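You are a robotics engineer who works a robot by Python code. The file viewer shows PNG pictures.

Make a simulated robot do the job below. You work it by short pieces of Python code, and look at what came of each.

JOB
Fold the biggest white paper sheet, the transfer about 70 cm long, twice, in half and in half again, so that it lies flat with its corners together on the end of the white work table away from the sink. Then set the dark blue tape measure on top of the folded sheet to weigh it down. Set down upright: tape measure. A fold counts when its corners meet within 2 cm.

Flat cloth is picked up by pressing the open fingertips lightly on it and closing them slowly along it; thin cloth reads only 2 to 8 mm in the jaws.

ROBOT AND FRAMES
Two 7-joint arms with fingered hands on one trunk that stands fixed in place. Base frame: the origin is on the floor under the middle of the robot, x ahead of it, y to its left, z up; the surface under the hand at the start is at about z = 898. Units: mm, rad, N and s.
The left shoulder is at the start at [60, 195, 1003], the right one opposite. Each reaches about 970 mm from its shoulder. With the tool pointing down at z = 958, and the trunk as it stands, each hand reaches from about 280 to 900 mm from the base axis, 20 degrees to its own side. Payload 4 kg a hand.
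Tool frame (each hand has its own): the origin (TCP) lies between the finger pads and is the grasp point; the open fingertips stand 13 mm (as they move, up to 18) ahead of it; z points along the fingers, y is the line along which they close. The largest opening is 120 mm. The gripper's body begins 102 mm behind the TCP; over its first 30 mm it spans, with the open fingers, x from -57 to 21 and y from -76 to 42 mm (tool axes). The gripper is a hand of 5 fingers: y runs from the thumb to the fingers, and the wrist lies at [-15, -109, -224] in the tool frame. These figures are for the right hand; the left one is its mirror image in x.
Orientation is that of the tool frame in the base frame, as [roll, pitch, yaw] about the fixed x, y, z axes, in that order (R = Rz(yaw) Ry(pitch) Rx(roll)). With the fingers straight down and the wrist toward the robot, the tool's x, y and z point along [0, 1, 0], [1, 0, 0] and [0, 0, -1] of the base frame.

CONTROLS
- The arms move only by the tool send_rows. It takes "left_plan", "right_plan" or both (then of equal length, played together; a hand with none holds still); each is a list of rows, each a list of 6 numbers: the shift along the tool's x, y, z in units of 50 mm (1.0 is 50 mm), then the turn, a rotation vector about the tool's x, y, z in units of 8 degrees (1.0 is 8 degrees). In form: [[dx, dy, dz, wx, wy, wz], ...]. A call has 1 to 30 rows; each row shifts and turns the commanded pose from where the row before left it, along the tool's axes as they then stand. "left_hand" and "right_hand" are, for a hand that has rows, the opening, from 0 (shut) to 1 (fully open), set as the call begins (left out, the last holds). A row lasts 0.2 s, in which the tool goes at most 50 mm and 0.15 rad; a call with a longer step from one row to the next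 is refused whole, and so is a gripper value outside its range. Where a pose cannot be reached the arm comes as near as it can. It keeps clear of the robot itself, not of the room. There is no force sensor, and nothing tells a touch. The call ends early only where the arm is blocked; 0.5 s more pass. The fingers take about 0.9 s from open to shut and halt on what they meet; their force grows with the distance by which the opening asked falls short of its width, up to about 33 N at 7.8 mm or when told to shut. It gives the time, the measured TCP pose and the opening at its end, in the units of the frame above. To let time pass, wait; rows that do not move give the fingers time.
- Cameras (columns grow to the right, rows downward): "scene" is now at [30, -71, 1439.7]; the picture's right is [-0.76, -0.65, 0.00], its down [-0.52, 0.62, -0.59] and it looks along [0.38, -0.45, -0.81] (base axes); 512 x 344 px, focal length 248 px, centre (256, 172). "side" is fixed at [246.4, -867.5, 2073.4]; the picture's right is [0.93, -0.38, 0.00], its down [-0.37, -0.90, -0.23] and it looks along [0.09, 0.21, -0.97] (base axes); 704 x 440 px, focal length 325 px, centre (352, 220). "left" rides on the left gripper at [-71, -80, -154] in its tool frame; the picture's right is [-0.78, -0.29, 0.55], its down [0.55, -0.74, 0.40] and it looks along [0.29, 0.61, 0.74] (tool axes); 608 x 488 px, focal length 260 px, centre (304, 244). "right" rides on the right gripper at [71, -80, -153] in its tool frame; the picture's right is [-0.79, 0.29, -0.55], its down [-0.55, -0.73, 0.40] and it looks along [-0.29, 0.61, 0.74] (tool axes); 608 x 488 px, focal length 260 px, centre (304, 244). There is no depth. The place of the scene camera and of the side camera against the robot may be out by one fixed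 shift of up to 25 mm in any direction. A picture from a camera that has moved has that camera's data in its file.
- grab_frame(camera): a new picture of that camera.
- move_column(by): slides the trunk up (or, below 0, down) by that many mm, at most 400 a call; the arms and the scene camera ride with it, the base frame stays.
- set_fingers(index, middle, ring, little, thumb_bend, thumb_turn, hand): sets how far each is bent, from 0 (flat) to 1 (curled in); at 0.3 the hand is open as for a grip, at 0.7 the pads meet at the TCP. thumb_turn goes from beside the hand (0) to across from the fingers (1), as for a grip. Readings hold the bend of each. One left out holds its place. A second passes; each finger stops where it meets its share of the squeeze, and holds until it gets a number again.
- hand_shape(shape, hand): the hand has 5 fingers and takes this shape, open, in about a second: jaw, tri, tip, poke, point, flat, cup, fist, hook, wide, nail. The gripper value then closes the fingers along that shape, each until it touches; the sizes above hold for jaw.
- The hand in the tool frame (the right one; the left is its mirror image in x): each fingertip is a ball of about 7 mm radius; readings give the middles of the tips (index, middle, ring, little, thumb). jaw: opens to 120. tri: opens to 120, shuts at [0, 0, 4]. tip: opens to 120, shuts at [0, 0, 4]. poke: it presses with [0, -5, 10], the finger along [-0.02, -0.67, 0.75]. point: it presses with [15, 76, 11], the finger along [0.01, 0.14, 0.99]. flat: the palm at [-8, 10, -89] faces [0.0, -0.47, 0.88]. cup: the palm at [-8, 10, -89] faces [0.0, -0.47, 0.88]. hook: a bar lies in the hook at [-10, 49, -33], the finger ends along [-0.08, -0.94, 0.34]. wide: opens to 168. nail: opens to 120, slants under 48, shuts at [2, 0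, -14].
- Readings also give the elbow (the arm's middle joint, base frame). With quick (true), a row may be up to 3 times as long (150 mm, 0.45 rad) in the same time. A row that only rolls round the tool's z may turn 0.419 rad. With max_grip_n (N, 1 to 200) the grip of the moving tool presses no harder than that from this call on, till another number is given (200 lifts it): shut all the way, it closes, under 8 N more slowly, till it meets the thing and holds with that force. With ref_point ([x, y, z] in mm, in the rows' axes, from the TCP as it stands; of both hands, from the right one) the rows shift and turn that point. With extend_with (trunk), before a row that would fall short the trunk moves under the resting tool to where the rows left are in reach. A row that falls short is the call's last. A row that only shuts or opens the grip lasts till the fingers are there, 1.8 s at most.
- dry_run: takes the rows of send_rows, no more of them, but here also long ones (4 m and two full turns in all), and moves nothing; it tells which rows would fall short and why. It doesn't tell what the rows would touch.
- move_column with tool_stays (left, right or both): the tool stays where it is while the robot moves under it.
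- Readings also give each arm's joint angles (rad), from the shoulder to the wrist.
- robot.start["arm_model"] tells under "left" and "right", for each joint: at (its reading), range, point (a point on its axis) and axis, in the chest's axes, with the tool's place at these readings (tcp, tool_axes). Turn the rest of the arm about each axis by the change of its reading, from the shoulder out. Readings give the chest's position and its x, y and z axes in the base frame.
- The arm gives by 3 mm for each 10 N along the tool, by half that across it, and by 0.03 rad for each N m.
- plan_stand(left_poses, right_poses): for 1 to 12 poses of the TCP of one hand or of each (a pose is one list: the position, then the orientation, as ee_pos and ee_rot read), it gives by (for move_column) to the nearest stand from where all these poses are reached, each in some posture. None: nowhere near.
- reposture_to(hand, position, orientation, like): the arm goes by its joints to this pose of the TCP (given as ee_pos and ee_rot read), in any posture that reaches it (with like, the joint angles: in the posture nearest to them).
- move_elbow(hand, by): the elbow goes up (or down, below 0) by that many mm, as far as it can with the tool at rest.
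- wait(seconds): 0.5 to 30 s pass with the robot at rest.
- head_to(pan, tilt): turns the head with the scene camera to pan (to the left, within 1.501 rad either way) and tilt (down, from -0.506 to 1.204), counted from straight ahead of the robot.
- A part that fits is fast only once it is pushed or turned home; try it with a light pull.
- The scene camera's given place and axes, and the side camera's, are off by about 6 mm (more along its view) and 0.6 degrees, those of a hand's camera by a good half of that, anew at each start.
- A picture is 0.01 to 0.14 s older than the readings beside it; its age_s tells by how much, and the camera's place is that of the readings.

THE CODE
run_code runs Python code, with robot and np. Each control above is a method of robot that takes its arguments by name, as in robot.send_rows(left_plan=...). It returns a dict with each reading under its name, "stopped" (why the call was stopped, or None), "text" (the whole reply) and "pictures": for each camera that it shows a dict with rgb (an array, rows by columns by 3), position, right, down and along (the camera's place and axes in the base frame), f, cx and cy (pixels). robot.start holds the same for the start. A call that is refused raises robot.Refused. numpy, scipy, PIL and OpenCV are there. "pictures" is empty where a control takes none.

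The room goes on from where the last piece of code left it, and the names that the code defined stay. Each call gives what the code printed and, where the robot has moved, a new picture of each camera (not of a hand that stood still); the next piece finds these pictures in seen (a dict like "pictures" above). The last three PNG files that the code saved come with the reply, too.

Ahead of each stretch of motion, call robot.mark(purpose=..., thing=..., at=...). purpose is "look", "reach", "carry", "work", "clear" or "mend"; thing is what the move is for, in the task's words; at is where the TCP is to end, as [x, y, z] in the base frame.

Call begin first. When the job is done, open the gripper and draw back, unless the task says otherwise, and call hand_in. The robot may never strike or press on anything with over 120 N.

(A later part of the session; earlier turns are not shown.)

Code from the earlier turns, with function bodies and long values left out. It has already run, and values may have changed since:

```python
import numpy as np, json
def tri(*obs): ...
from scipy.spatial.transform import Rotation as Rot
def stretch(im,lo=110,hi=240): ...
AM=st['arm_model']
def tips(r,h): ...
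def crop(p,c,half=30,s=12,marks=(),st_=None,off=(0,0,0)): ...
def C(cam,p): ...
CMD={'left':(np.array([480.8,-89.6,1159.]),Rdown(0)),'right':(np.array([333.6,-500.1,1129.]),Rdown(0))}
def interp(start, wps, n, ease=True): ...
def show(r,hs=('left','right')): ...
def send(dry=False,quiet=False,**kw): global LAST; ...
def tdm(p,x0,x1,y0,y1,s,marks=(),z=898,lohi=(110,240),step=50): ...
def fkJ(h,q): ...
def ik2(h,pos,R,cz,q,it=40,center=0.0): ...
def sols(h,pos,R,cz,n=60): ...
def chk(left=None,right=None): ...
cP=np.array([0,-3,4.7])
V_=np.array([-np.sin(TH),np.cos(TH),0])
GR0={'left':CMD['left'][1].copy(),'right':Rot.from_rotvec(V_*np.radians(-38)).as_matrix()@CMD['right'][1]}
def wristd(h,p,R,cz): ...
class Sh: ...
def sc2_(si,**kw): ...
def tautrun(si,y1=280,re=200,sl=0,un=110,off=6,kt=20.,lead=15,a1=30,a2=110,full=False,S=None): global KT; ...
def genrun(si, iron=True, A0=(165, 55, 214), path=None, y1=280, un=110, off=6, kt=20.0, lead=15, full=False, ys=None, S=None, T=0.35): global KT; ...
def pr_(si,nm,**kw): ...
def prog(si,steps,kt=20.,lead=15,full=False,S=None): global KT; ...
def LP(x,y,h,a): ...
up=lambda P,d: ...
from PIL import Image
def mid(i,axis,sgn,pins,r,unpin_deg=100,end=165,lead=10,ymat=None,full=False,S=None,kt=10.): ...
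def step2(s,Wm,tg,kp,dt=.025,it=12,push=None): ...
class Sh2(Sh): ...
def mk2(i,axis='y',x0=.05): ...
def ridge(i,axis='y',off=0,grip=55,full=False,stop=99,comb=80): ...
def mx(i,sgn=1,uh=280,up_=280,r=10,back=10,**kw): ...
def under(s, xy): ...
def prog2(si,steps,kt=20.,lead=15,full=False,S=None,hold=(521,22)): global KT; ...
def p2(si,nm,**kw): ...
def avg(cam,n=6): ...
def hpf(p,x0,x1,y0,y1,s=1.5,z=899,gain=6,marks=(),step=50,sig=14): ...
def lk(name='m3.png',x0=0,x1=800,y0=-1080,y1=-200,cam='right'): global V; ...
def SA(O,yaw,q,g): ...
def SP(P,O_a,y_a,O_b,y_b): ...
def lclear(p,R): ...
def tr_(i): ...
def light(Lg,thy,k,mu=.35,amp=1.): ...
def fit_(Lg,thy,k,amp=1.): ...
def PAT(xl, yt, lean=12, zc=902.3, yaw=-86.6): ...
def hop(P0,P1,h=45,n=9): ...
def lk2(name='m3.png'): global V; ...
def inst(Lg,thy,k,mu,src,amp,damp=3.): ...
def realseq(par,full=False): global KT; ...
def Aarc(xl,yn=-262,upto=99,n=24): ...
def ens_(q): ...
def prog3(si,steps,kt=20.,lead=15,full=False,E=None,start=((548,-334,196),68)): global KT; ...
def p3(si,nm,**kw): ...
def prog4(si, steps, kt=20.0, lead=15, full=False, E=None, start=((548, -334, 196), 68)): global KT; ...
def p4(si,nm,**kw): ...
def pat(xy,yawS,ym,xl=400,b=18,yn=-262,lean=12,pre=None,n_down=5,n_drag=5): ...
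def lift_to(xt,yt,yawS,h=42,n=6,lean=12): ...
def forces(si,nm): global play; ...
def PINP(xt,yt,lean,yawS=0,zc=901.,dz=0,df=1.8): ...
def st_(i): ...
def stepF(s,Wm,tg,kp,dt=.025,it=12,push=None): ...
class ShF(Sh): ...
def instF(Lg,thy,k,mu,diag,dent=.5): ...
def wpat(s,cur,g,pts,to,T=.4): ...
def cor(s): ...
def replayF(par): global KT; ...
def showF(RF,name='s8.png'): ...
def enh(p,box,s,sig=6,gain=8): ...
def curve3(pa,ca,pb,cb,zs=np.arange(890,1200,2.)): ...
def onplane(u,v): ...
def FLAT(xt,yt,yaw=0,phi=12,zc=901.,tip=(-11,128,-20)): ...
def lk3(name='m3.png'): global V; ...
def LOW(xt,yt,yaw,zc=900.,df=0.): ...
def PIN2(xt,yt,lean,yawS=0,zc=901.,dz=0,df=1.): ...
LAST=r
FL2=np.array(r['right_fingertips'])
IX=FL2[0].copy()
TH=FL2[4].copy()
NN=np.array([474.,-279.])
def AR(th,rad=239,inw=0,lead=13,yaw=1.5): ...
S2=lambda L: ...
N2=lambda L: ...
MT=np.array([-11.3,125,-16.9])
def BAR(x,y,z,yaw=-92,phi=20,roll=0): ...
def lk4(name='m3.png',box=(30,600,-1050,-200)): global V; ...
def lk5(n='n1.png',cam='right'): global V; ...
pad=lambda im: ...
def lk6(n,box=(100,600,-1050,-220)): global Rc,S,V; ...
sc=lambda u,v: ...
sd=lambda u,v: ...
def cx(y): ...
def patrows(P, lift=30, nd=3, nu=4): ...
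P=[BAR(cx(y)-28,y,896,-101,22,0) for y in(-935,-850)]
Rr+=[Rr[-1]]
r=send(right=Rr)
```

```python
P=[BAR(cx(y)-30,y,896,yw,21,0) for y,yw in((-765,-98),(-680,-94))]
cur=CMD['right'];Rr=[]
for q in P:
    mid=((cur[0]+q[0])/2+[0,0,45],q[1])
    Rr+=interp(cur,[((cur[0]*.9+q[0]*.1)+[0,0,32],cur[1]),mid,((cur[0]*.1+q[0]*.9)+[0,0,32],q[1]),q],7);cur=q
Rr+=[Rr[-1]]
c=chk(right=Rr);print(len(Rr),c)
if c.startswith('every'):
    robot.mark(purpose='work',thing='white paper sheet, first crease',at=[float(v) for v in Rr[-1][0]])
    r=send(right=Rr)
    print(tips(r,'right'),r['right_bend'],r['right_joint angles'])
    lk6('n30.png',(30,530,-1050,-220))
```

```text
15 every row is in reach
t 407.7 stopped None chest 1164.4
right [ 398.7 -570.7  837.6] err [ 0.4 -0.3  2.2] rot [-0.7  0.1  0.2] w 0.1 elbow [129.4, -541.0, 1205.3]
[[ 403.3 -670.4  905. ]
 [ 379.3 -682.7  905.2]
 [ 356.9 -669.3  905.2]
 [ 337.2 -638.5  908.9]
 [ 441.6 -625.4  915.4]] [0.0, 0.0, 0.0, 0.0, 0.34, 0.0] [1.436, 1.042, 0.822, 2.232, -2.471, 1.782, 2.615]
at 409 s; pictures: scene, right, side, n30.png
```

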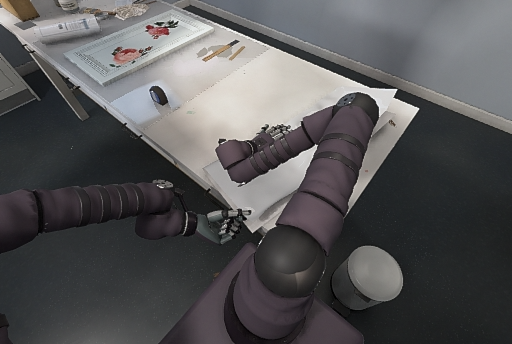

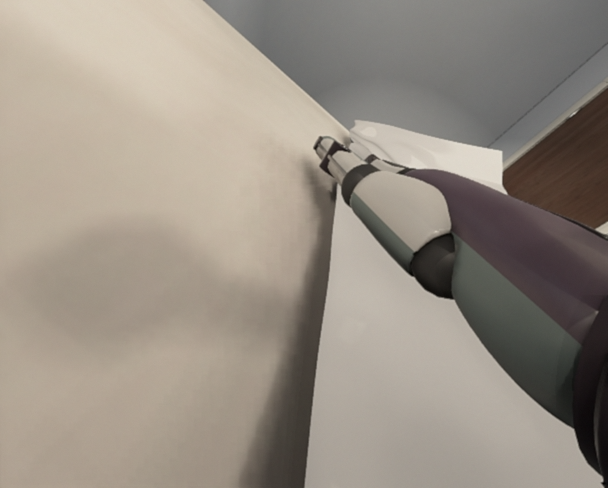

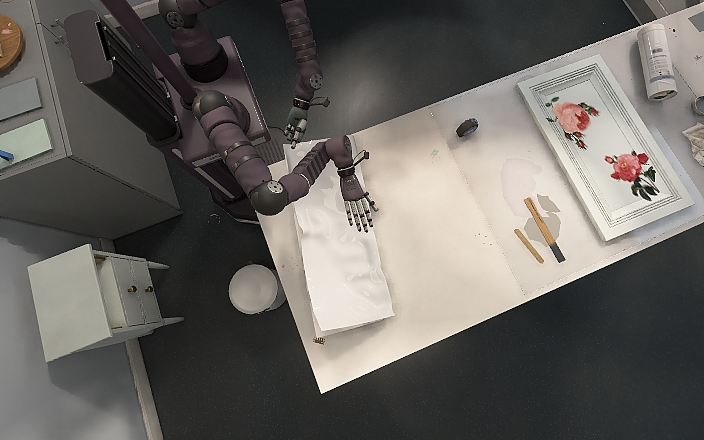

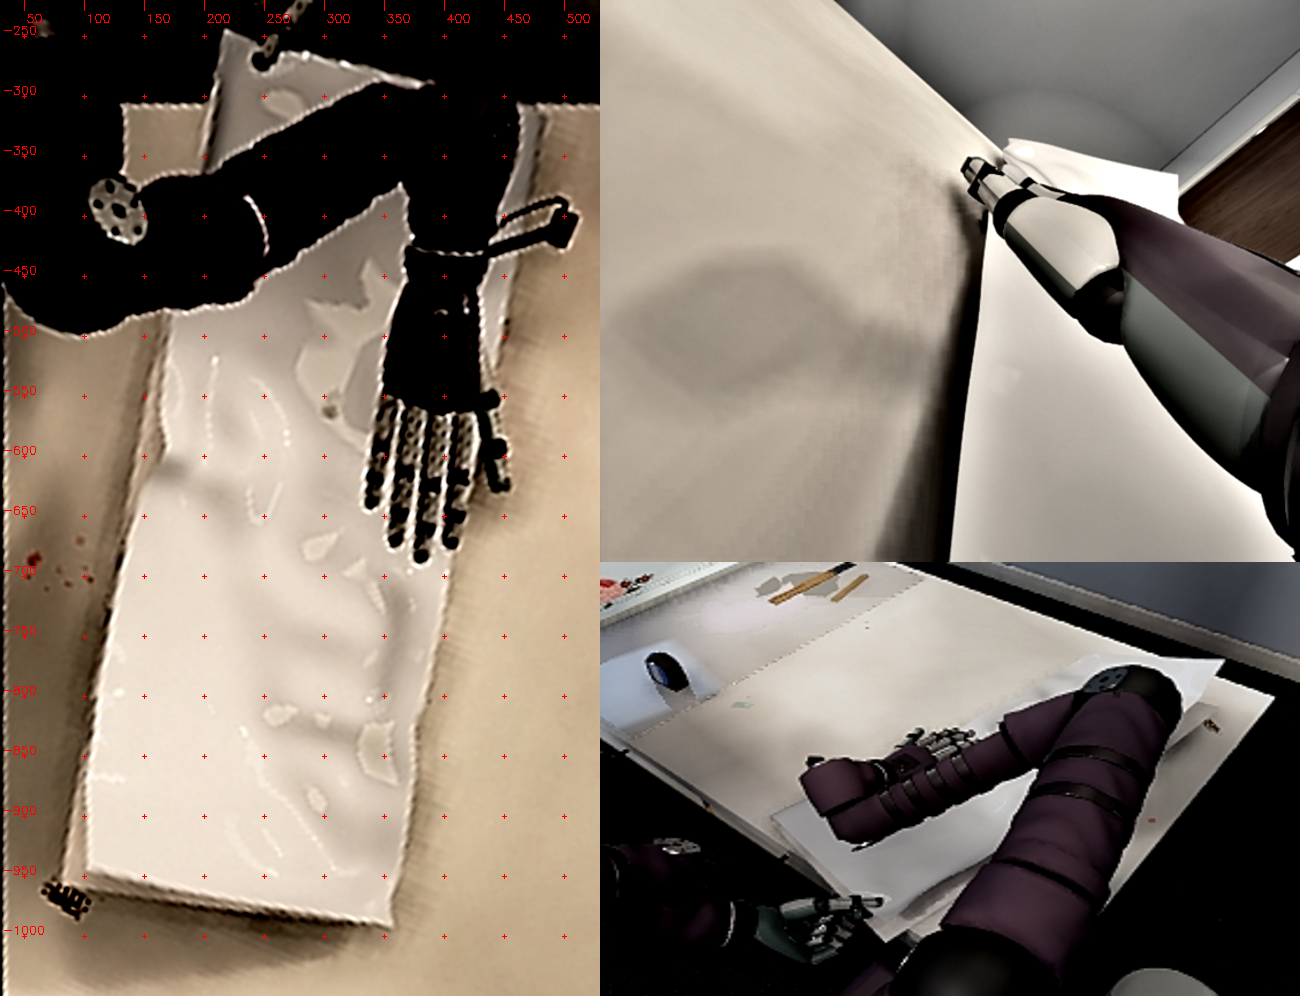

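```python
V={c:avg(c,3) for c in('side','scene','right','left')};S=C('side',V['side']);Sc=C('scene',V['scene']);Rc=C('right',V['right']);Lc=C('left',V['left'])
a=crop(V['scene'],(362,105),half=45,s=8,st_=(100,250))
b=crop(V['side'],(355,305),half=45,s=8,st_=(110,255))
c=crop(V['right'],(430,160),half=90,s=4,st_=(60,255))
Image.fromarray(np.hstack([a,b,c])).save('n31.png')
print(V_,cP,GR0,IX,TH,FL2,MT,NN)
```

```text
[0. 1. 0.] [ 0.  -3.   4.7] {'left': array([[-0.8,  0. , -0.6],
       [ 0.6,  0. , -0.8],
       [ 0. , -1. ,  0. ]]), 'right': array([[ 0.5, -0. ,  0.8],
       [ 0.8, -0. , -0.5],
       [ 0. ,  1. , -0. ]])} [ 7.  72.8  3. ] [  2.5 -84.6  -7.6] [[  7.   72.8   3. ]
 [-11.3 127.6 -18.7]
 [-33.3 117.9 -23.9]
 [-57.1  93.9 -40.3]
 [  2.5 -84.6  -7.6]] [-11.3 125.  -16.9] [ 474. -279.]
at 411 s; pictures: none, as the robot has not moved
```

```python
Image.fromarray(np.hstack([a,b])).save('n32.png');Image.fromarray(c).save('n33.png')
```

```text
at 411 s; pictures: n32.png, n33.png
```

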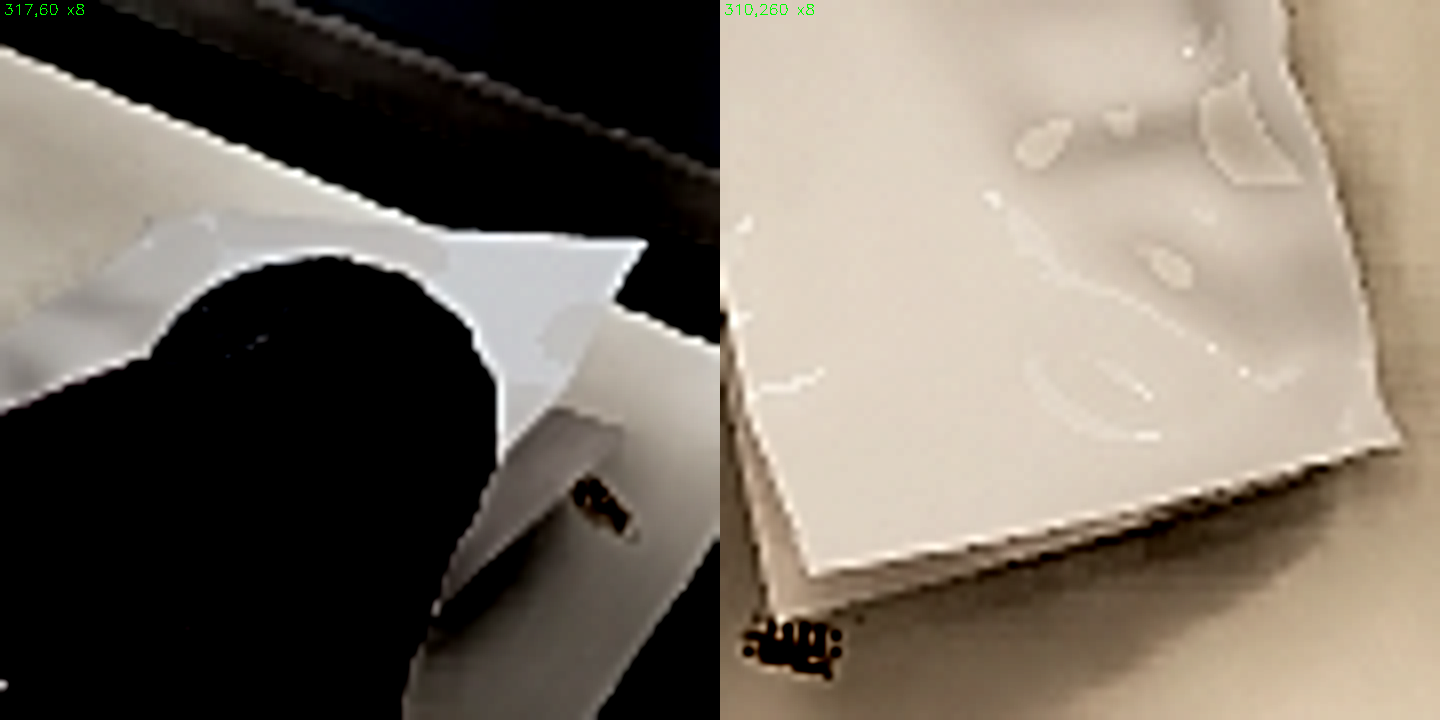

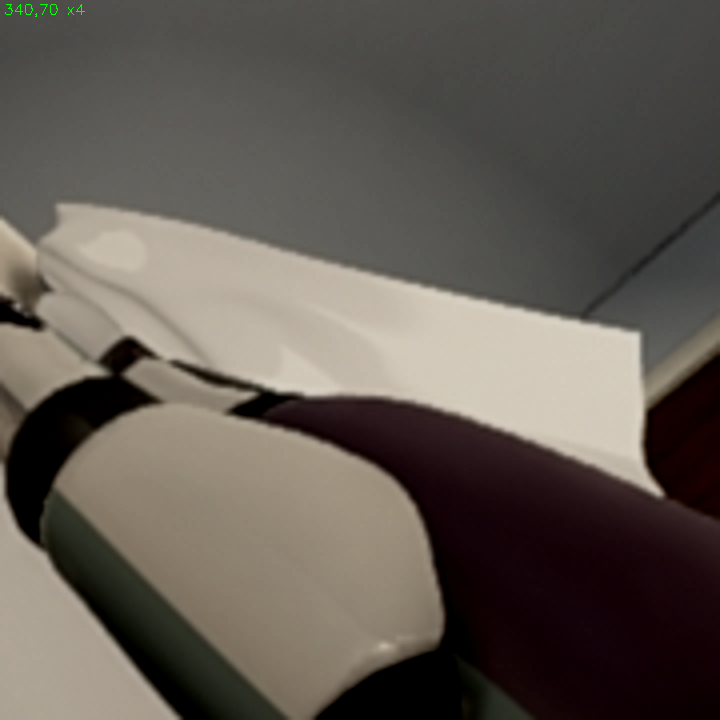

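```python
sc=lambda u,v:(Sc,317+u/8,60+v/8);sd=lambda u,v:(S,310+(u-720)/8,260+v/8);rc=lambda u,v:(Rc,340+u/4,70+v/4)
print('D',tri(sc(648,240),sd(810,577),rc(640,332)))
print('C',tri(sc(625,428),sd(782,620)))
print('F',tri(sd(1402,445),rc(57,203)))
a=crop(V['scene'],(240,190),half=50,s=8,st_=(30,230));b=crop(V['side'],(318,165),half=50,s=8,st_=(60,255))
Image.fromarray(np.hstack([a,b])).save('n34.png');Image.fromarray(stretch(V['left']['rgb'],10,230)).save('n35.png')
```

```text
D (array([ 120. , -934. , 1056.5]), [array([ 0. , -0.4]), array([-0.2, -0.2]), array([-0.5,  0.5])])
C (array([  91.2, -952.5,  954.5]), [array([-0.1, -0. ]), array([-0.1,  0.1])])
F (array([ 354.2, -989.2,  932.1]), [array([ 0.4, -0.1]), array([0.4, 0.6])])
at 411 s; pictures: n34.png, n35.png
```

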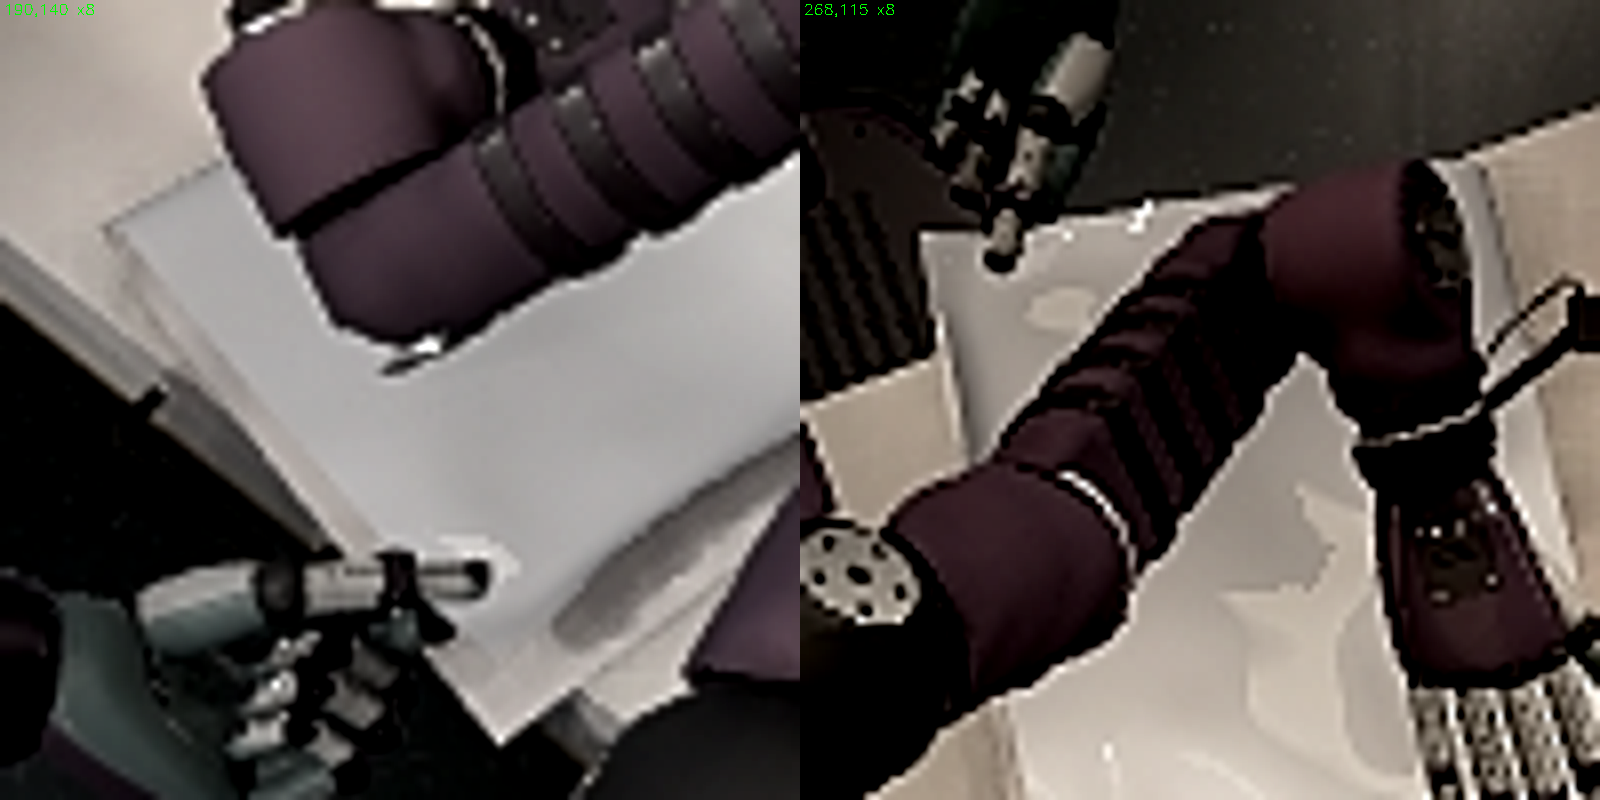

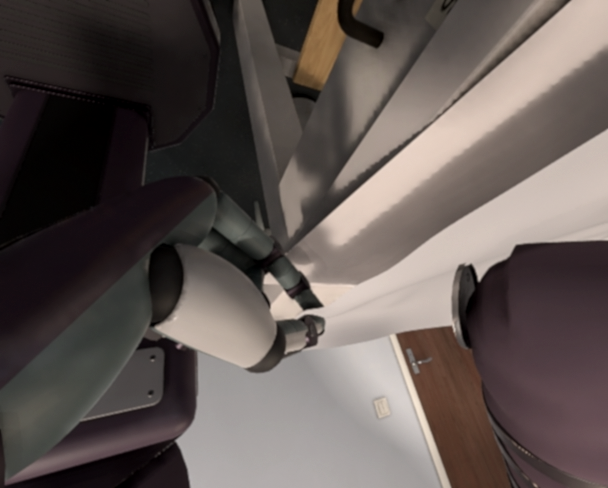

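```python
cz=1167
def E12(psi):
    a=np.radians(psi);return np.array([np.cos(a),np.sin(a)]),np.array([np.sin(a),-np.cos(a)])
def LQ(x,y,h,a,psi=0):
    R=Rot.from_euler('z',psi,degrees=True).as_matrix()@Rot.from_rotvec(V_*np.radians(a)).as_matrix()@GR0['left'];return (np.array([x,y,899.+h])-R@cP,R)
qL=np.array(LAST['left_joint angles']);qR=np.array(LAST['right_joint angles'])
print(qL,qR)
# right flat poses
for x,y,yaw in((380,-680,-60),(380,-680,-40),(385,-510,-60),(385,-510,-30),(550,-520,-45),(700,-510,-45),(640,-370,-20),(550,-330,-20),(550,-520,-30)):
    s=sols('right',*BAR(x,y,900,yaw,20),cz,30)
    print(x,y,yaw,[(round(m,2),np.round(q,1).tolist(),np.round(p[3]).tolist()) for m,q,p in s[:3]])
```

```text
[-0.3  1.2  0.5  1.8  0.6  0.6  1.2] [ 1.4  1.   0.8  2.2 -2.5  1.8  2.6]
380 -680 -60 [(np.float64(0.22), [-1.2, -0.9, -2.0, 2.3, 0.3, -1.2, -1.1], [-3.0, -529.0, 1268.0]), (np.float64(0.21), [0.4, 0.7, -0.5, 2.4, 0.3, -1.1, 0.1], [287.0, -381.0, 1366.0]), (np.float64(0.2), [-0.0, 1.1, -0.9, 2.4, 0.2, -1.0, 0.6], [384.0, -263.0, 1294.0])]
380 -680 -40 [(np.float64(0.35), [0.4, 0.8, -1.2, 2.2, 2.5, 1.3, -2.5], [299.0, -402.0, 1328.0]), (np.float64(0.25), [-0.9, -1.0, -1.8, 2.3, 0.1, -0.6, -1.4], [-108.0, -493.0, 1260.0]), (np.float64(0.17), [1.2, 0.5, 0.1, 2.4, -0.3, -1.0, -0.2], [141.0, -469.0, 1377.0])]
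385 -510 -60 []
385 -510 -30 []
550 -520 -45 [(np.float64(0.31), [0.5, 0.7, 0.1, 2.3, 0.6, -1.1, -0.4], [287.0, -385.0, 1361.0]), (np.float64(0.31), [-0.1, 0.8, -0.5, 2.3, 0.6, -1.0, -0.0], [343.0, -265.0, 1369.0]), (np.float64(0.29), [-0.5, 1.2, -0.9, 2.3, 0.5, -0.8, 0.6], [375.0, -108.0, 1304.0])]
700 -510 -45 [(np.float64(0.81), [-0.2, 1.0, -0.6, 1.8, 0.9, -0.6, -0.3], [372.0, -209.0, 1335.0]), (np.float64(0.8), [0.4, 0.8, 0.2, 1.8, 0.8, -0.9, -0.8], [327.0, -368.0, 1325.0]), (np.float64(0.54), [-0.6, 1.5, -1.1, 1.8, 0.4, -0.4, 0.8], [374.0, -42.0, 1225.0])]
640 -370 -20 [(np.float64(0.29), [-1.9, -1.1, -2.0, 2.3, 0.3, -1.2, -1.4], [185.0, -525.0, 1197.0]), (np.float64(0.29), [0.3, 0.7, 0.1, 2.3, 0.3, -1.0, -0.5], [313.0, -349.0, 1362.0]), (np.float64(0.27), [-0.5, 1.2, -0.8, 2.3, 0.2, -1.0, 0.5], [360.0, -89.0, 1323.0])]
550 -330 -20 []
550 -520 -30 [(np.float64(0.23), [-1.5, -1.0, -2.0, 2.3, 0.3, -1.0, -1.3], [65.0, -543.0, 1235.0]), (np.float64(0.22), [1.2, 0.7, 0.7, 2.3, 0.2, -1.0, -0.8], [166.0, -491.0, 1331.0]), (np.float64(0.2), [0.3, 0.7, -0.3, 2.4, 0.1, -1.1, -0.1], [301.0, -353.0, 1374.0])]
at 411 s; pictures: none, as the robot has not moved
```

```python
def PINS(O,psi,s,vt,lean,zc=901.,dz=0,dyaw=0):
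    # thumb at s along e1 from the midline, vt from the open edge; index further along e2 (turned by dyaw)
    e1,e2=E12(psi);t=np.array(O)+s*e1+vt*e2;return PIN2(t[0],t[1],lean,psi+dyaw,zc,dz)
def ARC2(O,psi,th,rad=312,v=22,lead=13,amin=12):
    e1,e2=E12(psi);p=np.array(O)+e1*rad*np.cos(np.radians(th))+e2*v
    g=min(th+lead*min(1,th/25),180-amin);return LQ(p[0],p[1],rad*np.sin(np.radians(th)),180-g,psi)
p,R=PINS((385,-283),4,-8,80,18);print(np.round(p+FL2@R.T,1), p+R@[-15,-109,-224])
for cz_ in(1167,1110):
  for O in((360,-283),(385,-283),(385,-300),(420,-300)):
    out=[]
    for lean in(18,33):
        s=sols('right',*PINS(O,4,-8,80,lean),cz_,16);out.append([(round(float(m),2),np.round(q,1).tolist()) for m,q,p in s[:1]])
    s=sols('left',*ARC2(O,4,0,320),cz_,16)
    print(cz_,O,out,'L',round(wristd('left',*ARC2(O,4,0,320),cz_)),[(round(float(m),2),np.round(q,1).tolist()) for m,q,p in s[:1]])
```

```text
[[ 401.1 -520.1  900. ]
 [ 380.8 -575.6  917.6]
 [ 357.7 -567.6  915.3]
 [ 328.4 -545.3  922.4]
 [ 382.6 -363.4  901. ]] [ 296.9 -335.1 1100. ]
1167 (360, -283) [[(0.11, [-1.5, -0.6, -1.9, 2.5, 0.9, -1.2, -0.5])], []] L 683 [(0.2, [-0.2, 1.9, 0.3, 1.0, -1.0, -1.5, -0.2])]
1167 (385, -283) [[(0.18, [-1.5, -0.7, -1.9, 2.4, 1.0, -1.3, -0.5])], [(0.05, [1.5, 0.6, 1.0, 2.5, 0.6, -1.1, -0.0])]] L 701 [(0.14, [-0.2, 1.9, 0.3, 0.8, -0.9, -1.5, -0.1])]
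1167 (385, -300) [[(0.2, [-1.5, -0.7, -1.9, 2.4, 0.9, -1.2, -0.6])], [(0.08, [-1.3, -0.8, -1.9, 2.5, 0.6, -1.2, -0.3])]] L 709 [(0.08, [-0.2, 2.0, 0.3, 0.7, -0.9, -1.5, -0.0])]
1167 (420, -300) [[(0.3, [-0.6, 1.3, -1.6, 2.3, 2.2, 0.5, -0.6])], [(0.17, [-1.5, -0.8, -1.9, 2.4, 0.7, -1.2, -0.3])]] L 735 []
1110 (360, -283) [[(0.11, [-1.3, -0.4, -1.7, 2.5, 1.1, -1.0, -0.5])], []] L 654 [(0.36, [-0.1, 1.7, 0.4, 1.2, -1.0, -1.5, -0.3])]
1110 (385, -283) [[(0.18, [-0.8, 1.2, -1.7, 2.4, 2.0, 0.5, -0.6])], []] L 673 [(0.33, [-0.2, 1.7, 0.3, 1.1, -1.0, -1.5, -0.2])]
1110 (385, -300) [[(0.2, [-1.4, -0.5, -1.7, 2.4, 1.1, -1.1, -0.6])], [(0.06, [-1.2, -0.6, -1.6, 2.5, 0.8, -1.1, -0.4])]] L 680 [(0.3, [-0.2, 1.8, 0.3, 1.0, -0.9, -1.5, -0.1])]
1110 (420, -300) [[(0.3, [-0.7, 1.1, -1.6, 2.3, 1.9, 0.3, -0.6])], [(0.15, [-1.3, -0.6, -1.7, 2.4, 0.9, -1.1, -0.4])]] L 707 [(0.19, [-0.3, 1.9, 0.3, 0.7, -1.0, -1.4, -0.0])]
at 411 s; pictures: none, as the robot has not moved
```

```python
O0=np.array([149,-608.]);ps0=79.2
O1=np.array([391,-370.]);ps1=20.
def ST1(O,psi,dz=0): return PINS(O,psi,215,110,18,901.5,dz,dyaw=-20.5)
def mix(t): return O0+(O1-O0)*t,ps0+(ps1-ps0)*t
cur=CMD['right']
pa=interp(cur,[up(cur,60),up(ST1(O0,ps0),90)],12)
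pb=interp(pa[-1],[ST1(O0,ps0)],4)
pc=[ST1(*mix(t)) for t in np.linspace(0,1,15)]
pd=hop(pc[-1],PINS(O1,ps1,-8,75,18),60,10)
e1,e2=E12(ps1)
def Oth(th): return O1+e1*165*np.clip((th-10)/105,0,1)
pe=[PINS(Oth(th),ps1,-8,75,np.interp(th,[50,105],[18,33])) for th in range(0,116,5)]
def trk(h,path,cz,q):
    rg=np.array(AM[h]['range']);out=[]
    for p,R in path:
        e,q,pts=ik2(h,p,R,cz,q,16,1.0);out.append((e,q.copy(),pts,np.minimum(q-rg[:,0],rg[:,1]-q)))
    return out
for name,q in(('present',qR),('flipped',qR*[1,1,1,1,1,-1,1]+[0,0,0,0,np.pi,0,-np.pi])):
    print(name)
    for n,P in(('a',pa),('b',pb),('c',pc),('d',pd),('e',pe)):
        o=trk('right',P,cz,q);q=o[-1][1];M=np.array([x[3] for x in o])
        print(' ',n,'err %.1f'%max(x[0] for x in o),'margin %.2f j%d'%(M.min(),M.min(0).argmin()+1),np.round(q,2).tolist(),'elbow',o[-1][2][3],'wrist',o[-1][2][5])
pl0=interp(CMD['left'],[LQ(300,-200,50,20),LQ(480,-190,40,100,10),LQ(630,-215,5,180,20),ARC2(O1,ps1,0,320)],30)
pl1=[ARC2(Oth(th),ps1,th) for th in range(0,169,4)]
q=qL
for n,P in(('l0',pl0),('l1',pl1)):
    o=trk('left',P,cz,q);q=o[-1][1];M=np.array([x[3] for x in o])
    print(' ',n,'err %.1f'%max(x[0] for x in o),'margin %.2f j%d'%(M.min(),M.min(0).argmin()+1),np.round(q,2).tolist(),'elbow',o[-1][2][3],'wrist',o[-1][2][5],[lclear(*p) for p in P[::3]])
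print(pl0[-1][0],pl1[-1][0])
```

```text
present
  a err 82.5 margin 0.04 j1 [2.12, 1.79, 1.95, 2.53, -2.05, 1.4, 0.9] elbow [ -91.3 -469.5 1001.9] wrist [ 227.2 -493.4 1183.7]
  b err 26.9 margin 0.04 j4 [2.21, 1.95, 1.68, 2.53, -2.3, 1.3, 0.77] elbow [-105.5 -420.9  950.2] wrist [ 225.9 -477.2 1096.3]
  c err 9.5 margin 0.04 j4 [1.04, 0.97, 0.86, 1.89, -2.16, 1.33, 2.63] elbow [ 237.5 -489.9 1251.7] wrist [ 547.7 -365.3 1100.1]
  d err 0.1 margin 0.14 j4 [1.87, 0.91, 1.14, 2.39, -2.64, 1.02, 2.36] elbow [   6.7 -532.1 1263.2] wrist [ 319.5 -440.  1099.7]
  e err 0.2 margin 0.11 j5 [1.51, 1.14, 1.08, 2.13, -2.74, 1.05, 2.53] elbow [ 112.1 -545.4 1179.9] wrist [ 429.7 -403.8 1071.7]
flipped
  a err 26.2 margin 0.04 j4 [0.25, -0.06, -0.59, 2.53, -0.85, -0.31, 0.59] elbow [  64.5 -337.4 1492. ] wrist [ 231.1 -481.8 1199.1]
  b err 24.8 margin 0.04 j4 [1.14, 0.25, 0.29, 2.5, -0.52, -0.48, 0.19] elbow [ 120.3 -408.4 1444. ] wrist [ 225.4 -471.2 1100.2]
  c err 0.1 margin 0.08 j4 [0.42, 0.73, 0.08, 1.52, 1.58, -0.82, -0.74] elbow [ 301.3 -374.1 1355.3] wrist [ 547.6 -365.4 1100.1]
  d err 0.0 margin 0.40 j4 [0.61, 0.37, -0.03, 2.17, 0.71, -0.51, -0.23] elbow [ 193.3 -391.7 1430.4] wrist [ 319.3 -440.1 1099.7]
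  e err 0.0 margin 0.40 j4 [0.42, 0.6, -0.01, 1.93, 0.64, -0.54, 0.08] elbow [ 268.2 -376.5 1389.5] wrist [ 429.7 -404.  1071.8]
  l0 err 4.7 margin 0.04 j7 [-0.05, 2.02, 0.51, 0.62, 2.06, 1.37, 2.96] elbow [ 362.   100.1 1007.7] wrist [ 526.4 -131.2  793.4] [96, 155, 157, 155, 154, 154, 146, 133, 108, 70]
  l1 err 0.2 margin 0.04 j7 [-0.5, 1.29, 0.52, 1.64, 1.01, 0.26, 1.11] elbow [ 356.    45.1 1292.2] wrist [ 329.9 -207.9 1043.4] [31, 40, 54, 63, 83, 111, 138, 161, 179, 189, 191, 183, 132, 73, 11]
[ 695.5 -278.4  902. ] [ 267.4 -434.3  960.4]
at 411 s; pictures: none, as the robot has not moved
```

```python
def LQ(x,y,h,a,psi=0,dg=0):
    Z=lambda d:Rot.from_euler('z',d,degrees=True).as_matrix()
    R=Z(psi)@Rot.from_rotvec(V_*np.radians(a)).as_matrix()@Z(dg)@GR0['left'];return (np.array([x,y,899.+h])-R@cP,R)
def ARC2(O,psi,th,rad=312,v=22,lead=13,amin=12,dg=0):
    e1,e2=E12(psi);p=np.array(O)+e1*rad*np.cos(np.radians(th))+e2*v
    g=min(th+lead*min(1,th/25),180-amin);return LQ(p[0],p[1],rad*np.sin(np.radians(th)),180-g,psi,dg)
def rep(h,segs,cz,q):
    for n,P in segs:
        o=trk(h,P,cz,q);q=o[-1][1];M=np.array([x[3] for x in o])
        print('  ',n,'err %.1f'%max(x[0] for x in o),'margin %.2f j%d'%(M.min(),M.min(0).argmin()+1),np.round(q,2).tolist(),'elbow',np.round(o[-1][2][3]),'wrist',np.round(o[-1][2][5]))
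    return q
S2=lambda O,psi,dz=0,lean=18:PINS(O,psi,-8,75,lean,901.5,dz)
pa=interp(cur,[up(cur,60),S2(O0,ps0,110)],14);pb=interp(pa[-1],[S2(O0,ps0)],4)
pc=[S2(*mix(t)) for t in np.linspace(0,1,15)]
for name,q in(('present',qR),('flipped',qR*[1,1,1,1,1,-1,1]+[0,0,0,0,np.pi,0,-np.pi])):
    print(name);rep('right',(('a',pa),('b',pb),('c',pc),('e',pe)),cz,q)
print([(round(float(m),2),np.round(q,2).tolist(),np.round(p[3]).tolist()) for m,q,p in sols('right',*pa[-1],cz,30)[:6]])
for cz_ in(1167,1120):
  for dg in(0,10,20):
    print('left',cz_,dg)
    pl0=interp(CMD['left'],[LQ(300,-200,50,20),LQ(480,-190,40,100,10,dg/2),LQ(630,-215,5,180,20,dg),ARC2(O1,ps1,0,320,dg=dg)],30)
    pl1=[ARC2(Oth(th),ps1,th,dg=dg) for th in range(0,169,4)]
    rep('left',(('l0',pl0),('l1',pl1)),cz_,qL);print('    ',[lclear(*p) for p in pl1[::3]])
```

```text
present
   a err 636.5 margin 0.04 j1 [2.0, 0.37, 0.7, 1.83, -2.49, -0.81, 1.51] elbow [  18. -445. 1415.] wrist [ 172. -705. 1210.]
   b err 0.1 margin 0.48 j1 [1.31, 0.48, -0.12, 1.88, -2.01, -0.86, 1.07] elbow [ 107. -475. 1379.] wrist [ 172. -705. 1100.]
   c err 0.0 margin 0.34 j4 [0.34, 0.41, -0.31, 2.19, 0.61, -0.48, -0.04] elbow [ 218. -366. 1435.] wrist [ 319. -440. 1100.]
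   e err 0.0 margin 0.38 j4 [0.39, 0.6, -0.05, 1.93, 0.63, -0.54, 0.11] elbow [ 271. -372. 1391.] wrist [ 430. -404. 1072.]
flipped
   a err 0.2 margin 0.29 j4 [1.2, 0.27, -0.24, 1.88, -2.15, -0.98, 1.29] elbow [  98. -425. 1435.] wrist [ 172. -705. 1210.]
   b err 0.0 margin 0.67 j4 [1.05, 0.51, -0.44, 1.89, -1.88, -0.97, 1.01] elbow [ 147. -466. 1379.] wrist [ 172. -705. 1100.]
   c err 0.0 margin 0.33 j4 [0.29, 0.42, -0.37, 2.19, 0.58, -0.47, 0.01] elbow [ 223. -360. 1435.] wrist [ 319. -440. 1100.]
   e err 0.0 margin 0.38 j4 [0.39, 0.6, -0.05, 1.93, 0.63, -0.54, 0.11] elbow [ 272. -371. 1391.] wrist [ 430. -404. 1072.]
[(0.99, [1.16, 0.3, -0.1, 1.56, 0.82, 1.01, -1.45], [113.0, -429.0, 1428.0]), (0.75, [0.57, 0.47, -0.94, 1.52, 1.16, 1.25, -1.61], [194.0, -414.0, 1412.0]), (0.71, [-0.82, -0.76, -1.53, 1.79, -0.39, 0.76, -0.6], [-76.0, -473.0, 1340.0]), (0.69, [1.16, 0.27, -0.3, 1.88, -2.14, -0.99, 1.28], [102.0, -424.0, 1435.0]), (0.38, [-0.86, -1.09, -1.54, 1.58, 2.47, -0.94, 2.47], [-116.0, -496.0, 1233.0]), (0.26, [-1.03, -0.43, -2.29, 1.81, -2.61, -0.78, 1.59], [-3.0, -451.0, 1405.0])]
left 1167 0
   l0 err 4.7 margin 0.04 j7 [-0.05, 2.02, 0.51, 0.62, 2.06, 1.37, 2.96] elbow [ 362.  100. 1008.] wrist [ 526. -131.  793.]
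   l1 err 0.2 margin 0.04 j7 [-0.5, 1.29, 0.52, 1.64, 1.01, 0.26, 1.11] elbow [ 356.   45. 1292.] wrist [ 330. -208. 1043.]
     [31, 40, 54, 63, 83, 111, 138, 161, 179, 189, 191, 183, 132, 73, 11]
left 1167 10
   l0 err 51.7 margin 0.04 j7 [-0.01, 2.02, 0.57, 0.54, 1.82, 1.31, 2.96] elbow [ 364.  109. 1007.] wrist [ 555. -103.  795.]
   l1 err 45.0 margin 0.04 j7 [-0.32, 1.4, 0.77, 1.73, 1.08, -0.09, 0.97] elbow [ 386.   79. 1245.] wrist [ 291. -203. 1051.]
     [50, 56, 82, 92, 114, 140, 166, 188, 203, 211, 209, 193, 138, 76, 14]
left 1167 20
   l0 err 107.8 margin 0.04 j7 [-0.05, 2.01, 0.47, 0.41, 1.77, 1.34, 2.96] elbow [ 364.  102. 1010.] wrist [585. -78. 799.]
   l1 err 100.1 margin 0.04 j7 [-0.33, 1.43, 0.88, 1.84, 0.73, -0.39, 1.44] elbow [ 384.   72. 1241.] wrist [ 252. -206. 1059.]
     [56, 62, 101, 120, 144, 170, 196, 216, 230, 235, 229, 201, 143, 79, 17]
left 1120 0
   l0 err 0.2 margin 0.13 j7 [0.01, 1.9, 0.59, 0.83, 2.02, 1.34, 2.88] elbow [383. 127. 991.] wrist [ 526. -131.  793.]
   l1 err 0.3 margin 0.15 j7 [-0.55, 1.17, 0.52, 1.68, 0.99, 0.29, 1.24] elbow [ 338.   52. 1287.] wrist [ 330. -208. 1043.]
     [31, 40, 54, 63, 83, 111, 138, 161, 179, 189, 191, 183, 132, 73, 11]
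left 1120 10
   l0 err 28.4 margin 0.04 j7 [0.1, 1.94, 0.78, 0.75, 1.64, 1.2, 2.96] elbow [380. 146. 977.] wrist [ 555. -103.  794.]
   l1 err 22.6 margin 0.04 j7 [-0.42, 1.23, 0.7, 1.76, 1.14, -0.01, 1.09] elbow [ 361.   73. 1263.] wrist [ 291. -203. 1051.]
     [50, 56, 82, 92, 114, 140, 166, 188, 203, 211, 209, 193, 138, 76, 14]
left 1120 20
   l0 err 85.3 margin 0.04 j7 [0.05, 1.89, 0.67, 0.65, 1.59, 1.24, 2.96] elbow [386. 138. 993.] wrist [587. -79. 797.]
   l1 err 79.1 margin 0.04 j7 [-0.37, 1.29, 0.88, 1.85, 0.88, -0.35, 1.41] elbow [ 371.   76. 1241.] wrist [ 252. -206. 1059.]
     [56, 62, 101, 120, 144, 170, 196, 216, 230, 235, 229, 201, 143, 79, 17]
at 411 s; pictures: none, as the robot has not moved
```

```python
O1=np.array([368,-368.]);ps1=19.;e1,e2=E12(ps1)
pc=[S2(*mix(t)) for t in np.linspace(0,1,21)]
pe=[PINS(Oth(th),ps1,-8,75,np.interp(th,[50,105],[18,33])) for th in range(0,116,5)]
for m,q,p in sols('right',*pc[0],cz,40)[:6]:
    print('start',np.round(q,2).tolist())
    o=trk('right',pc+pe,cz,q)
    for i in(0,4,8,12,16,20,32,44):print('    ',i,'e%.0f'%o[i][0],np.round(o[i][1],2).tolist(),np.round(o[i][2][3]).tolist())
    print('    maxjump',np.abs(np.diff([x[1] for x in o],axis=0)).max().round(2))
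pl1=[ARC2(Oth(th),ps1,th) for th in range(0,169,4)]
pl0=interp(CMD['left'],[LQ(300,-200,50,20),LQ(470,-190,40,100,10),LQ(605,-220,5,180,ps1),ARC2(O1,ps1,0,320)],30)
rep('left',(('l0',pl0),('l1',pl1)),cz,qL);print(pl0[-1][0],pl1[-1][0])
```

```text
start [1.34, 0.51, 0.1, 1.55, 0.83, 0.86, -1.6]
     0 e0 [1.32, 0.51, 0.06, 1.55, 0.85, 0.87, -1.62] [114.0, -481.0, 1370.0]
     4 e0 [1.19, 0.46, -0.03, 1.67, 1.07, 0.69, -1.61] [129.0, -463.0, 1389.0]
     8 e0 [1.1, 0.41, -0.08, 1.8, 1.32, 0.51, -1.67] [135.0, -448.0, 1404.0]
     12 e0 [1.01, 0.36, -0.15, 1.94, 1.76, 0.39, -1.91] [141.0, -433.0, 1417.0]
     16 e0 [0.47, 0.39, -0.69, 2.11, 2.29, 0.46, -2.13] [192.0, -391.0, 1432.0]
     20 e0 [-0.28, 0.85, -1.43, 2.22, 2.36, 0.62, -1.5] [329.0, -238.0, 1395.0]
     32 e0 [-0.41, 1.09, -1.47, 2.1, 2.26, 0.58, -1.09] [363.0, -163.0, 1349.0]
     44 e0 [-0.41, 1.19, -1.42, 1.99, 2.43, 0.68, -0.95] [376.0, -147.0, 1319.0]
    maxjump 0.23
start [0.76, 0.66, -0.78, 1.5, 1.31, 1.19, -1.79]
     0 e0 [0.81, 0.63, -0.69, 1.51, 1.26, 1.14, -1.78] [202.0, -460.0, 1355.0]
     4 e0 [0.86, 0.51, -0.49, 1.66, 1.28, 0.86, -1.7] [178.0, -449.0, 1385.0]
     8 e0 [0.86, 0.43, -0.39, 1.8, 1.43, 0.62, -1.7] [166.0, -436.0, 1405.0]
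     12 e0 [0.82, 0.38, -0.37, 1.94, 1.78, 0.45, -1.88] [162.0, -423.0, 1419.0]
     16 e0 [0.4, 0.41, -0.77, 2.11, 2.27, 0.48, -2.08] [201.0, -385.0, 1431.0]
     20 e0 [-0.28, 0.86, -1.43, 2.22, 2.36, 0.62, -1.49] [330.0, -237.0, 1393.0]
     32 e0 [-0.41, 1.09, -1.47, 2.1, 2.26, 0.58, -1.09] [363.0, -163.0, 1349.0]
     44 e0 [-0.41, 1.19, -1.42, 1.99, 2.43, 0.68, -0.95] [376.0, -147.0, 1319.0]
    maxjump 0.2
start [1.19, 0.49, -0.27, 1.88, -1.95, -0.9, 1.04]
     0 e0 [1.14, 0.49, -0.33, 1.88, -1.92, -0.93, 1.03] [132.0, -470.0, 1380.0]
     4 e0 [0.95, 0.45, -0.41, 2.04, -1.61, -0.78, 0.98] [154.0, -447.0, 1398.0]
     8 e0 [0.81, 0.4, -0.39, 2.18, -1.21, -0.63, 0.85] [165.0, -426.0, 1414.0]
     12 e0 [0.69, 0.37, -0.33, 2.25, -0.65, -0.5, 0.6] [175.0, -407.0, 1427.0]
     16 e0 [0.61, 0.34, -0.21, 2.26, 0.03, -0.45, 0.2] [181.0, -393.0, 1435.0]
     20 e0 [0.52, 0.35, -0.15, 2.25, 0.6, -0.53, -0.09] [192.0, -382.0, 1438.0]
     32 e0 [0.45, 0.43, -0.11, 2.11, 0.83, -0.52, -0.23] [222.0, -377.0, 1425.0]
     44 e0 [0.47, 0.56, 0.02, 2.01, 0.6, -0.59, 0.12] [256.0, -383.0, 1396.0]
    maxjump 0.18
start [0.67, 0.67, -0.93, 1.9, -1.66, -1.22, 0.95]
     0 e0 [0.72, 0.64, -0.87, 1.89, -1.7, -1.18, 0.96] [214.0, -449.0, 1361.0]
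     4 e0 [0.71, 0.52, -0.71, 2.04, -1.53, -0.92, 0.98] [196.0, -434.0, 1391.0]
     8 e0 [0.65, 0.44, -0.6, 2.18, -1.2, -0.71, 0.89] [190.0, -417.0, 1411.0]
     12 e0 [0.57, 0.39, -0.47, 2.26, -0.7, -0.55, 0.67] [190.0, -399.0, 1426.0]
     16 e0 [0.53, 0.36, -0.3, 2.27, -0.01, -0.46, 0.27] [189.0, -387.0, 1435.0]
     20 e0 [0.46, 0.36, -0.21, 2.25, 0.58, -0.52, -0.05] [197.0, -377.0, 1439.0]
     32 e0 [0.43, 0.44, -0.13, 2.11, 0.82, -0.52, -0.22] [224.0, -374.0, 1426.0]
     44 e0 [0.46, 0.56, 0.01, 2.01, 0.6, -0.59, 0.12] [256.0, -382.0, 1396.0]
    maxjump 0.18
start [-0.97, -0.88, -1.78, 1.79, -0.45, 0.6, -0.7]
     0 e0 [-0.98, -0.86, -1.8, 1.78, -0.41, 0.6, -0.73] [-61.0, -503.0, 1294.0]
     4 e0 [-1.05, -0.71, -1.91, 1.92, -0.34, 0.3, -0.54] [-30.0, -495.0, 1333.0]
     8 e0 [-1.21, -0.54, -2.1, 2.03, -0.18, 0.02, -0.41] [21.0, -480.0, 1375.0]
     12 e0 [-1.36, -0.47, -2.21, 2.03, 0.56, -0.13, -0.89] [52.0, -470.0, 1391.0]
     16 e0 [-1.17, -0.69, -1.85, 2.1, 0.93, -0.53, -1.25] [3.0, -500.0, 1339.0]
     20 e0 [-1.29, -0.73, -1.82, 2.21, 0.88, -0.89, -0.97] [28.0, -511.0, 1325.0]
     32 e0 [-1.52, -0.82, -1.88, 2.09, 0.91, -0.99, -0.97] [81.0, -525.0, 1294.0]
     44 e0 [-1.68, -0.95, -1.92, 1.99, 0.74, -0.95, -0.77] [126.0, -533.0, 1251.0]
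    maxjump 0.23
start [-0.92, -1.17, -1.77, 1.58, 2.49, -0.77, 2.31]
     0 e0 [-0.92, -1.17, -1.77, 1.58, 2.49, -0.77, 2.31] [-109.0, -505.0, 1192.0]
     4 e0 [-0.92, -1.08, -1.83, 1.72, 2.45, -0.5, 2.58] [-102.0, -505.0, 1224.0]
     8 e0 [-0.98, -0.85, -2.01, 1.9, 2.61, -0.16, 2.74] [-67.0, -503.0, 1289.0]
     12 e0 [-1.12, -0.64, -2.21, 2.07, 2.78, 0.16, 2.9] [-11.0, -492.0, 1347.0]
     16 e53 [-1.42, -0.45, -2.5, 2.23, 2.82, 0.42, 2.96] [55.0, -471.0, 1390.0]
     20 e158 [-1.61, -0.41, -2.53, 2.46, 2.82, 0.76, 2.96] [87.0, -459.0, 1402.0]
     32 e211 [-1.79, -0.48, -2.53, 2.45, 2.82, 0.87, 2.96] [123.0, -466.0, 1387.0]
     44 e160 [-1.79, -0.76, -2.45, 2.26, 2.82, 0.93, 2.96] [140.0, -513.0, 1301.0]
    maxjump 0.09
   l0 err 0.2 margin 0.07 j7 [-0.04, 1.98, 0.46, 0.74, 2.1, 1.42, 2.94] elbow [ 369.  108. 1017.] wrist [ 508. -132.  793.]
   l1 err 0.2 margin 0.09 j7 [-0.49, 1.3, 0.56, 1.68, 1.06, 0.23, 1.04] elbow [ 358.   47. 1290.] wrist [ 310. -205. 1043.]
[ 674.  -281.7  902. ] [ 243.3 -430.1  960.4]
at 411 s; pictures: none, as the robot has not moved
```

```python
Rr=interp(CMD['right'],[BAR(378,-690,950,-93,21),BAR(360,-740,1030,-86,16)],6)
print(chk(right=Rr))
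o=trk('right',Rr,cz,qR);qs=o[-1][1]
tgt=S2(O0,ps0,130);e,qe,_=ik2('right',*tgt,cz,[1.19,0.3,-0.24,1.88,-2.15,-0.98,1.29],40)
print(np.round(qs,2).tolist(),np.round(qe,2).tolist(),e)
FT=np.array(LAST['right_fingertips'])
for t in np.linspace(0,1,11):
    T,Rt,pts,J=fkJ('right',qs+(qe-qs)*t);T=T+[0.7,-1.4,cz];print(np.round(T),np.round((T+FT@Rt.T)[:,2].min()),np.round(T+FT[1]@Rt.T))
```

```text
every row is in reach
[1.48, 0.27, 0.69, 2.38, -2.24, 1.01, 2.55] [1.19, 0.24, -0.26, 1.86, -2.18, -1.01, 1.34] 0.003638213764504707
[ 363. -624.  979.] 1035.0 [ 360. -744. 1035.]
[ 361. -627.  958.] 999.0 [ 372. -752.  999.]
[ 358. -629.  943.] 970.0 [ 384. -756.  970.]
[ 355. -631.  935.] 950.0 [ 395. -756.  950.]
[ 351. -633.  933.] 938.0 [ 407. -753.  938.]
[ 347. -636.  936.] 935.0 [ 417. -748.  935.]
[ 341. -638.  945.] 942.0 [ 426. -739.  942.]
[ 334. -641.  959.] 958.0 [ 433. -729.  958.]
[ 326. -643.  978.] 981.0 [ 436. -717.  981.]
[ 316. -645. 1001.] 1011.0 [ 434. -703. 1013.]
[ 305. -646. 1028.] 1047.0 [ 428. -687. 1050.]
at 411 s; pictures: scene, side
```

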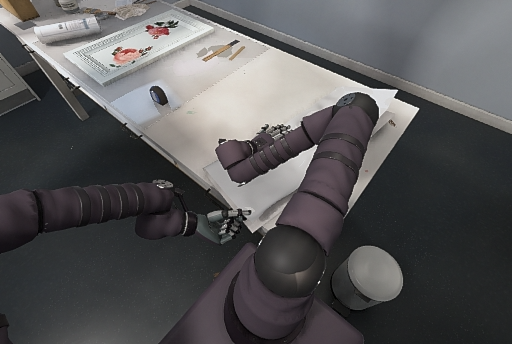

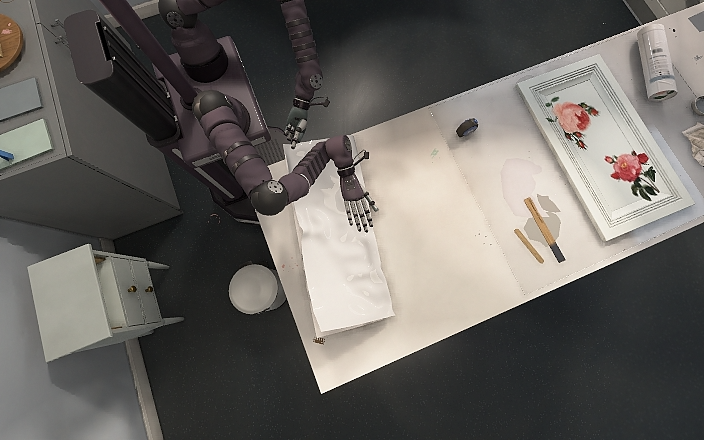

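```python
Rr=interp(CMD['right'],[BAR(378,-690,955,-93,21),BAR(362,-745,1065,-86,14)],6)
print(chk(right=Rr),np.round([np.linalg.norm(b[0]-a[0]) for a,b in zip([CMD['right']]+Rr,Rr)]))
tgt=S2(O0,ps0,150)
robot.mark(purpose='reach',thing='white paper sheet, midline for the second fold',at=[float(v) for v in tgt[0]])
r=send(right=Rr);print(r['right_joint angles'])
try:
    r=robot.reposture_to(hand='right',position=[float(v) for v in tgt[0]],orientation=[float(v) for v in Rot.from_matrix(tgt[1]).as_euler('xyz')],like=[1.19,0.24,-0.26,1.86,-2.18,-1.01,1.34])
    LAST=r;CMD['right']=tgt;show(r,['right']);print(r['right_joint angles'])
    r=robot.set_fingers(thumb_bend=0,thumb_turn=1,index=.27,middle=0,ring=0,little=0,hand='right');LAST=r;print(r['right_fingertips'],r['right_bend'])
except robot.Refused as ex: print(ex)
```

```text
every row is in reach [24. 34. 39. 40. 35. 24.]
t 412.5 stopped None chest 1168.7
right [ 365.6 -626.6 1020.4] err [0.5 0.7 2. ] rot [-0.  -0.1 -0.1] w 114.5 elbow [7.1, -480.8, 1376.2]
[2.014, 0.585, 1.449, 2.36, -2.149, 1.307, 2.197]
t 416.6 stopped None chest 1165.8
right [ 305.1 -646.  1048.9] err [ 0.5 -0.2  1.3] rot [ 0.1 -0.1  0.1] w 114.5 elbow [88.5, -402.6, 1451.5]
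[1.171, 0.195, -0.276, 1.857, -2.213, -1.03, 1.382]
[[7.0, 73.6, 3.6], [-10.4, 128.4, -20.4], [-33.2, 118.6, -25.1], [-56.3, 93.3, -39.7], [97.8, -43.6, -35.6]] [0.27, 0.0, 0.0, 0.0, 0.0, 0.32]
at 418 s; pictures: scene, right, side
```

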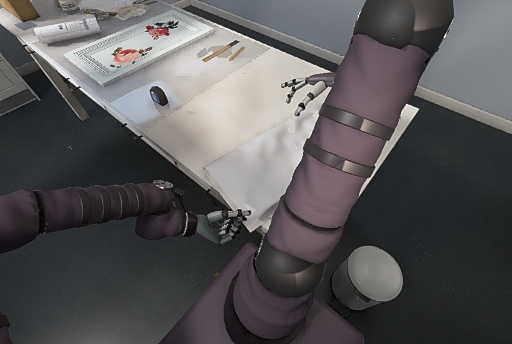

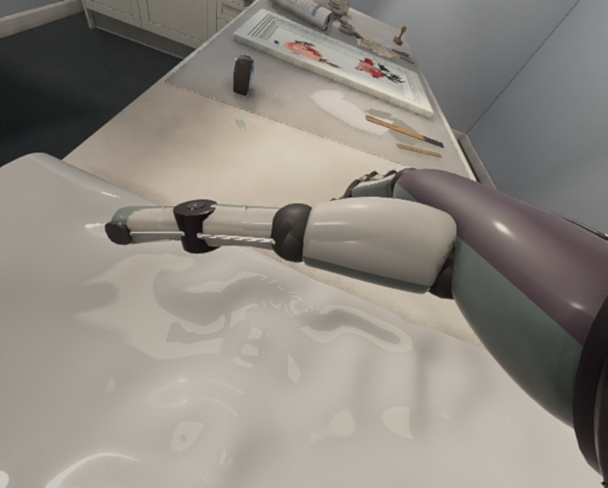

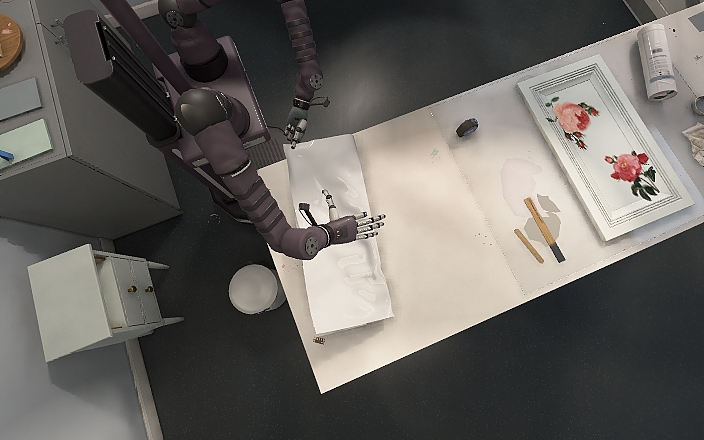

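```python
V={c:avg(c,4) for c in('side','scene','right')};S=C('side',V['side']);Sc=C('scene',V['scene']);Rc=C('right',V['right'])
a=tdm(S,30,530,-1050,-220,1.25,z=899,step=50,lohi=(110,245));h=a.shape[0]
b=np.array(Image.fromarray(stretch(V['right']['rgb'],60,240)).resize((700,562),Image.BICUBIC))
c=np.array(Image.fromarray(stretch(V['scene']['rgb'],50,250)).crop((170,60,420,260)).resize((700,h-562),Image.BICUBIC))
Image.fromarray(np.hstack([a,np.vstack([b,c])])).save('n36.png')
```

```text
at 418 s; pictures: n36.png
```

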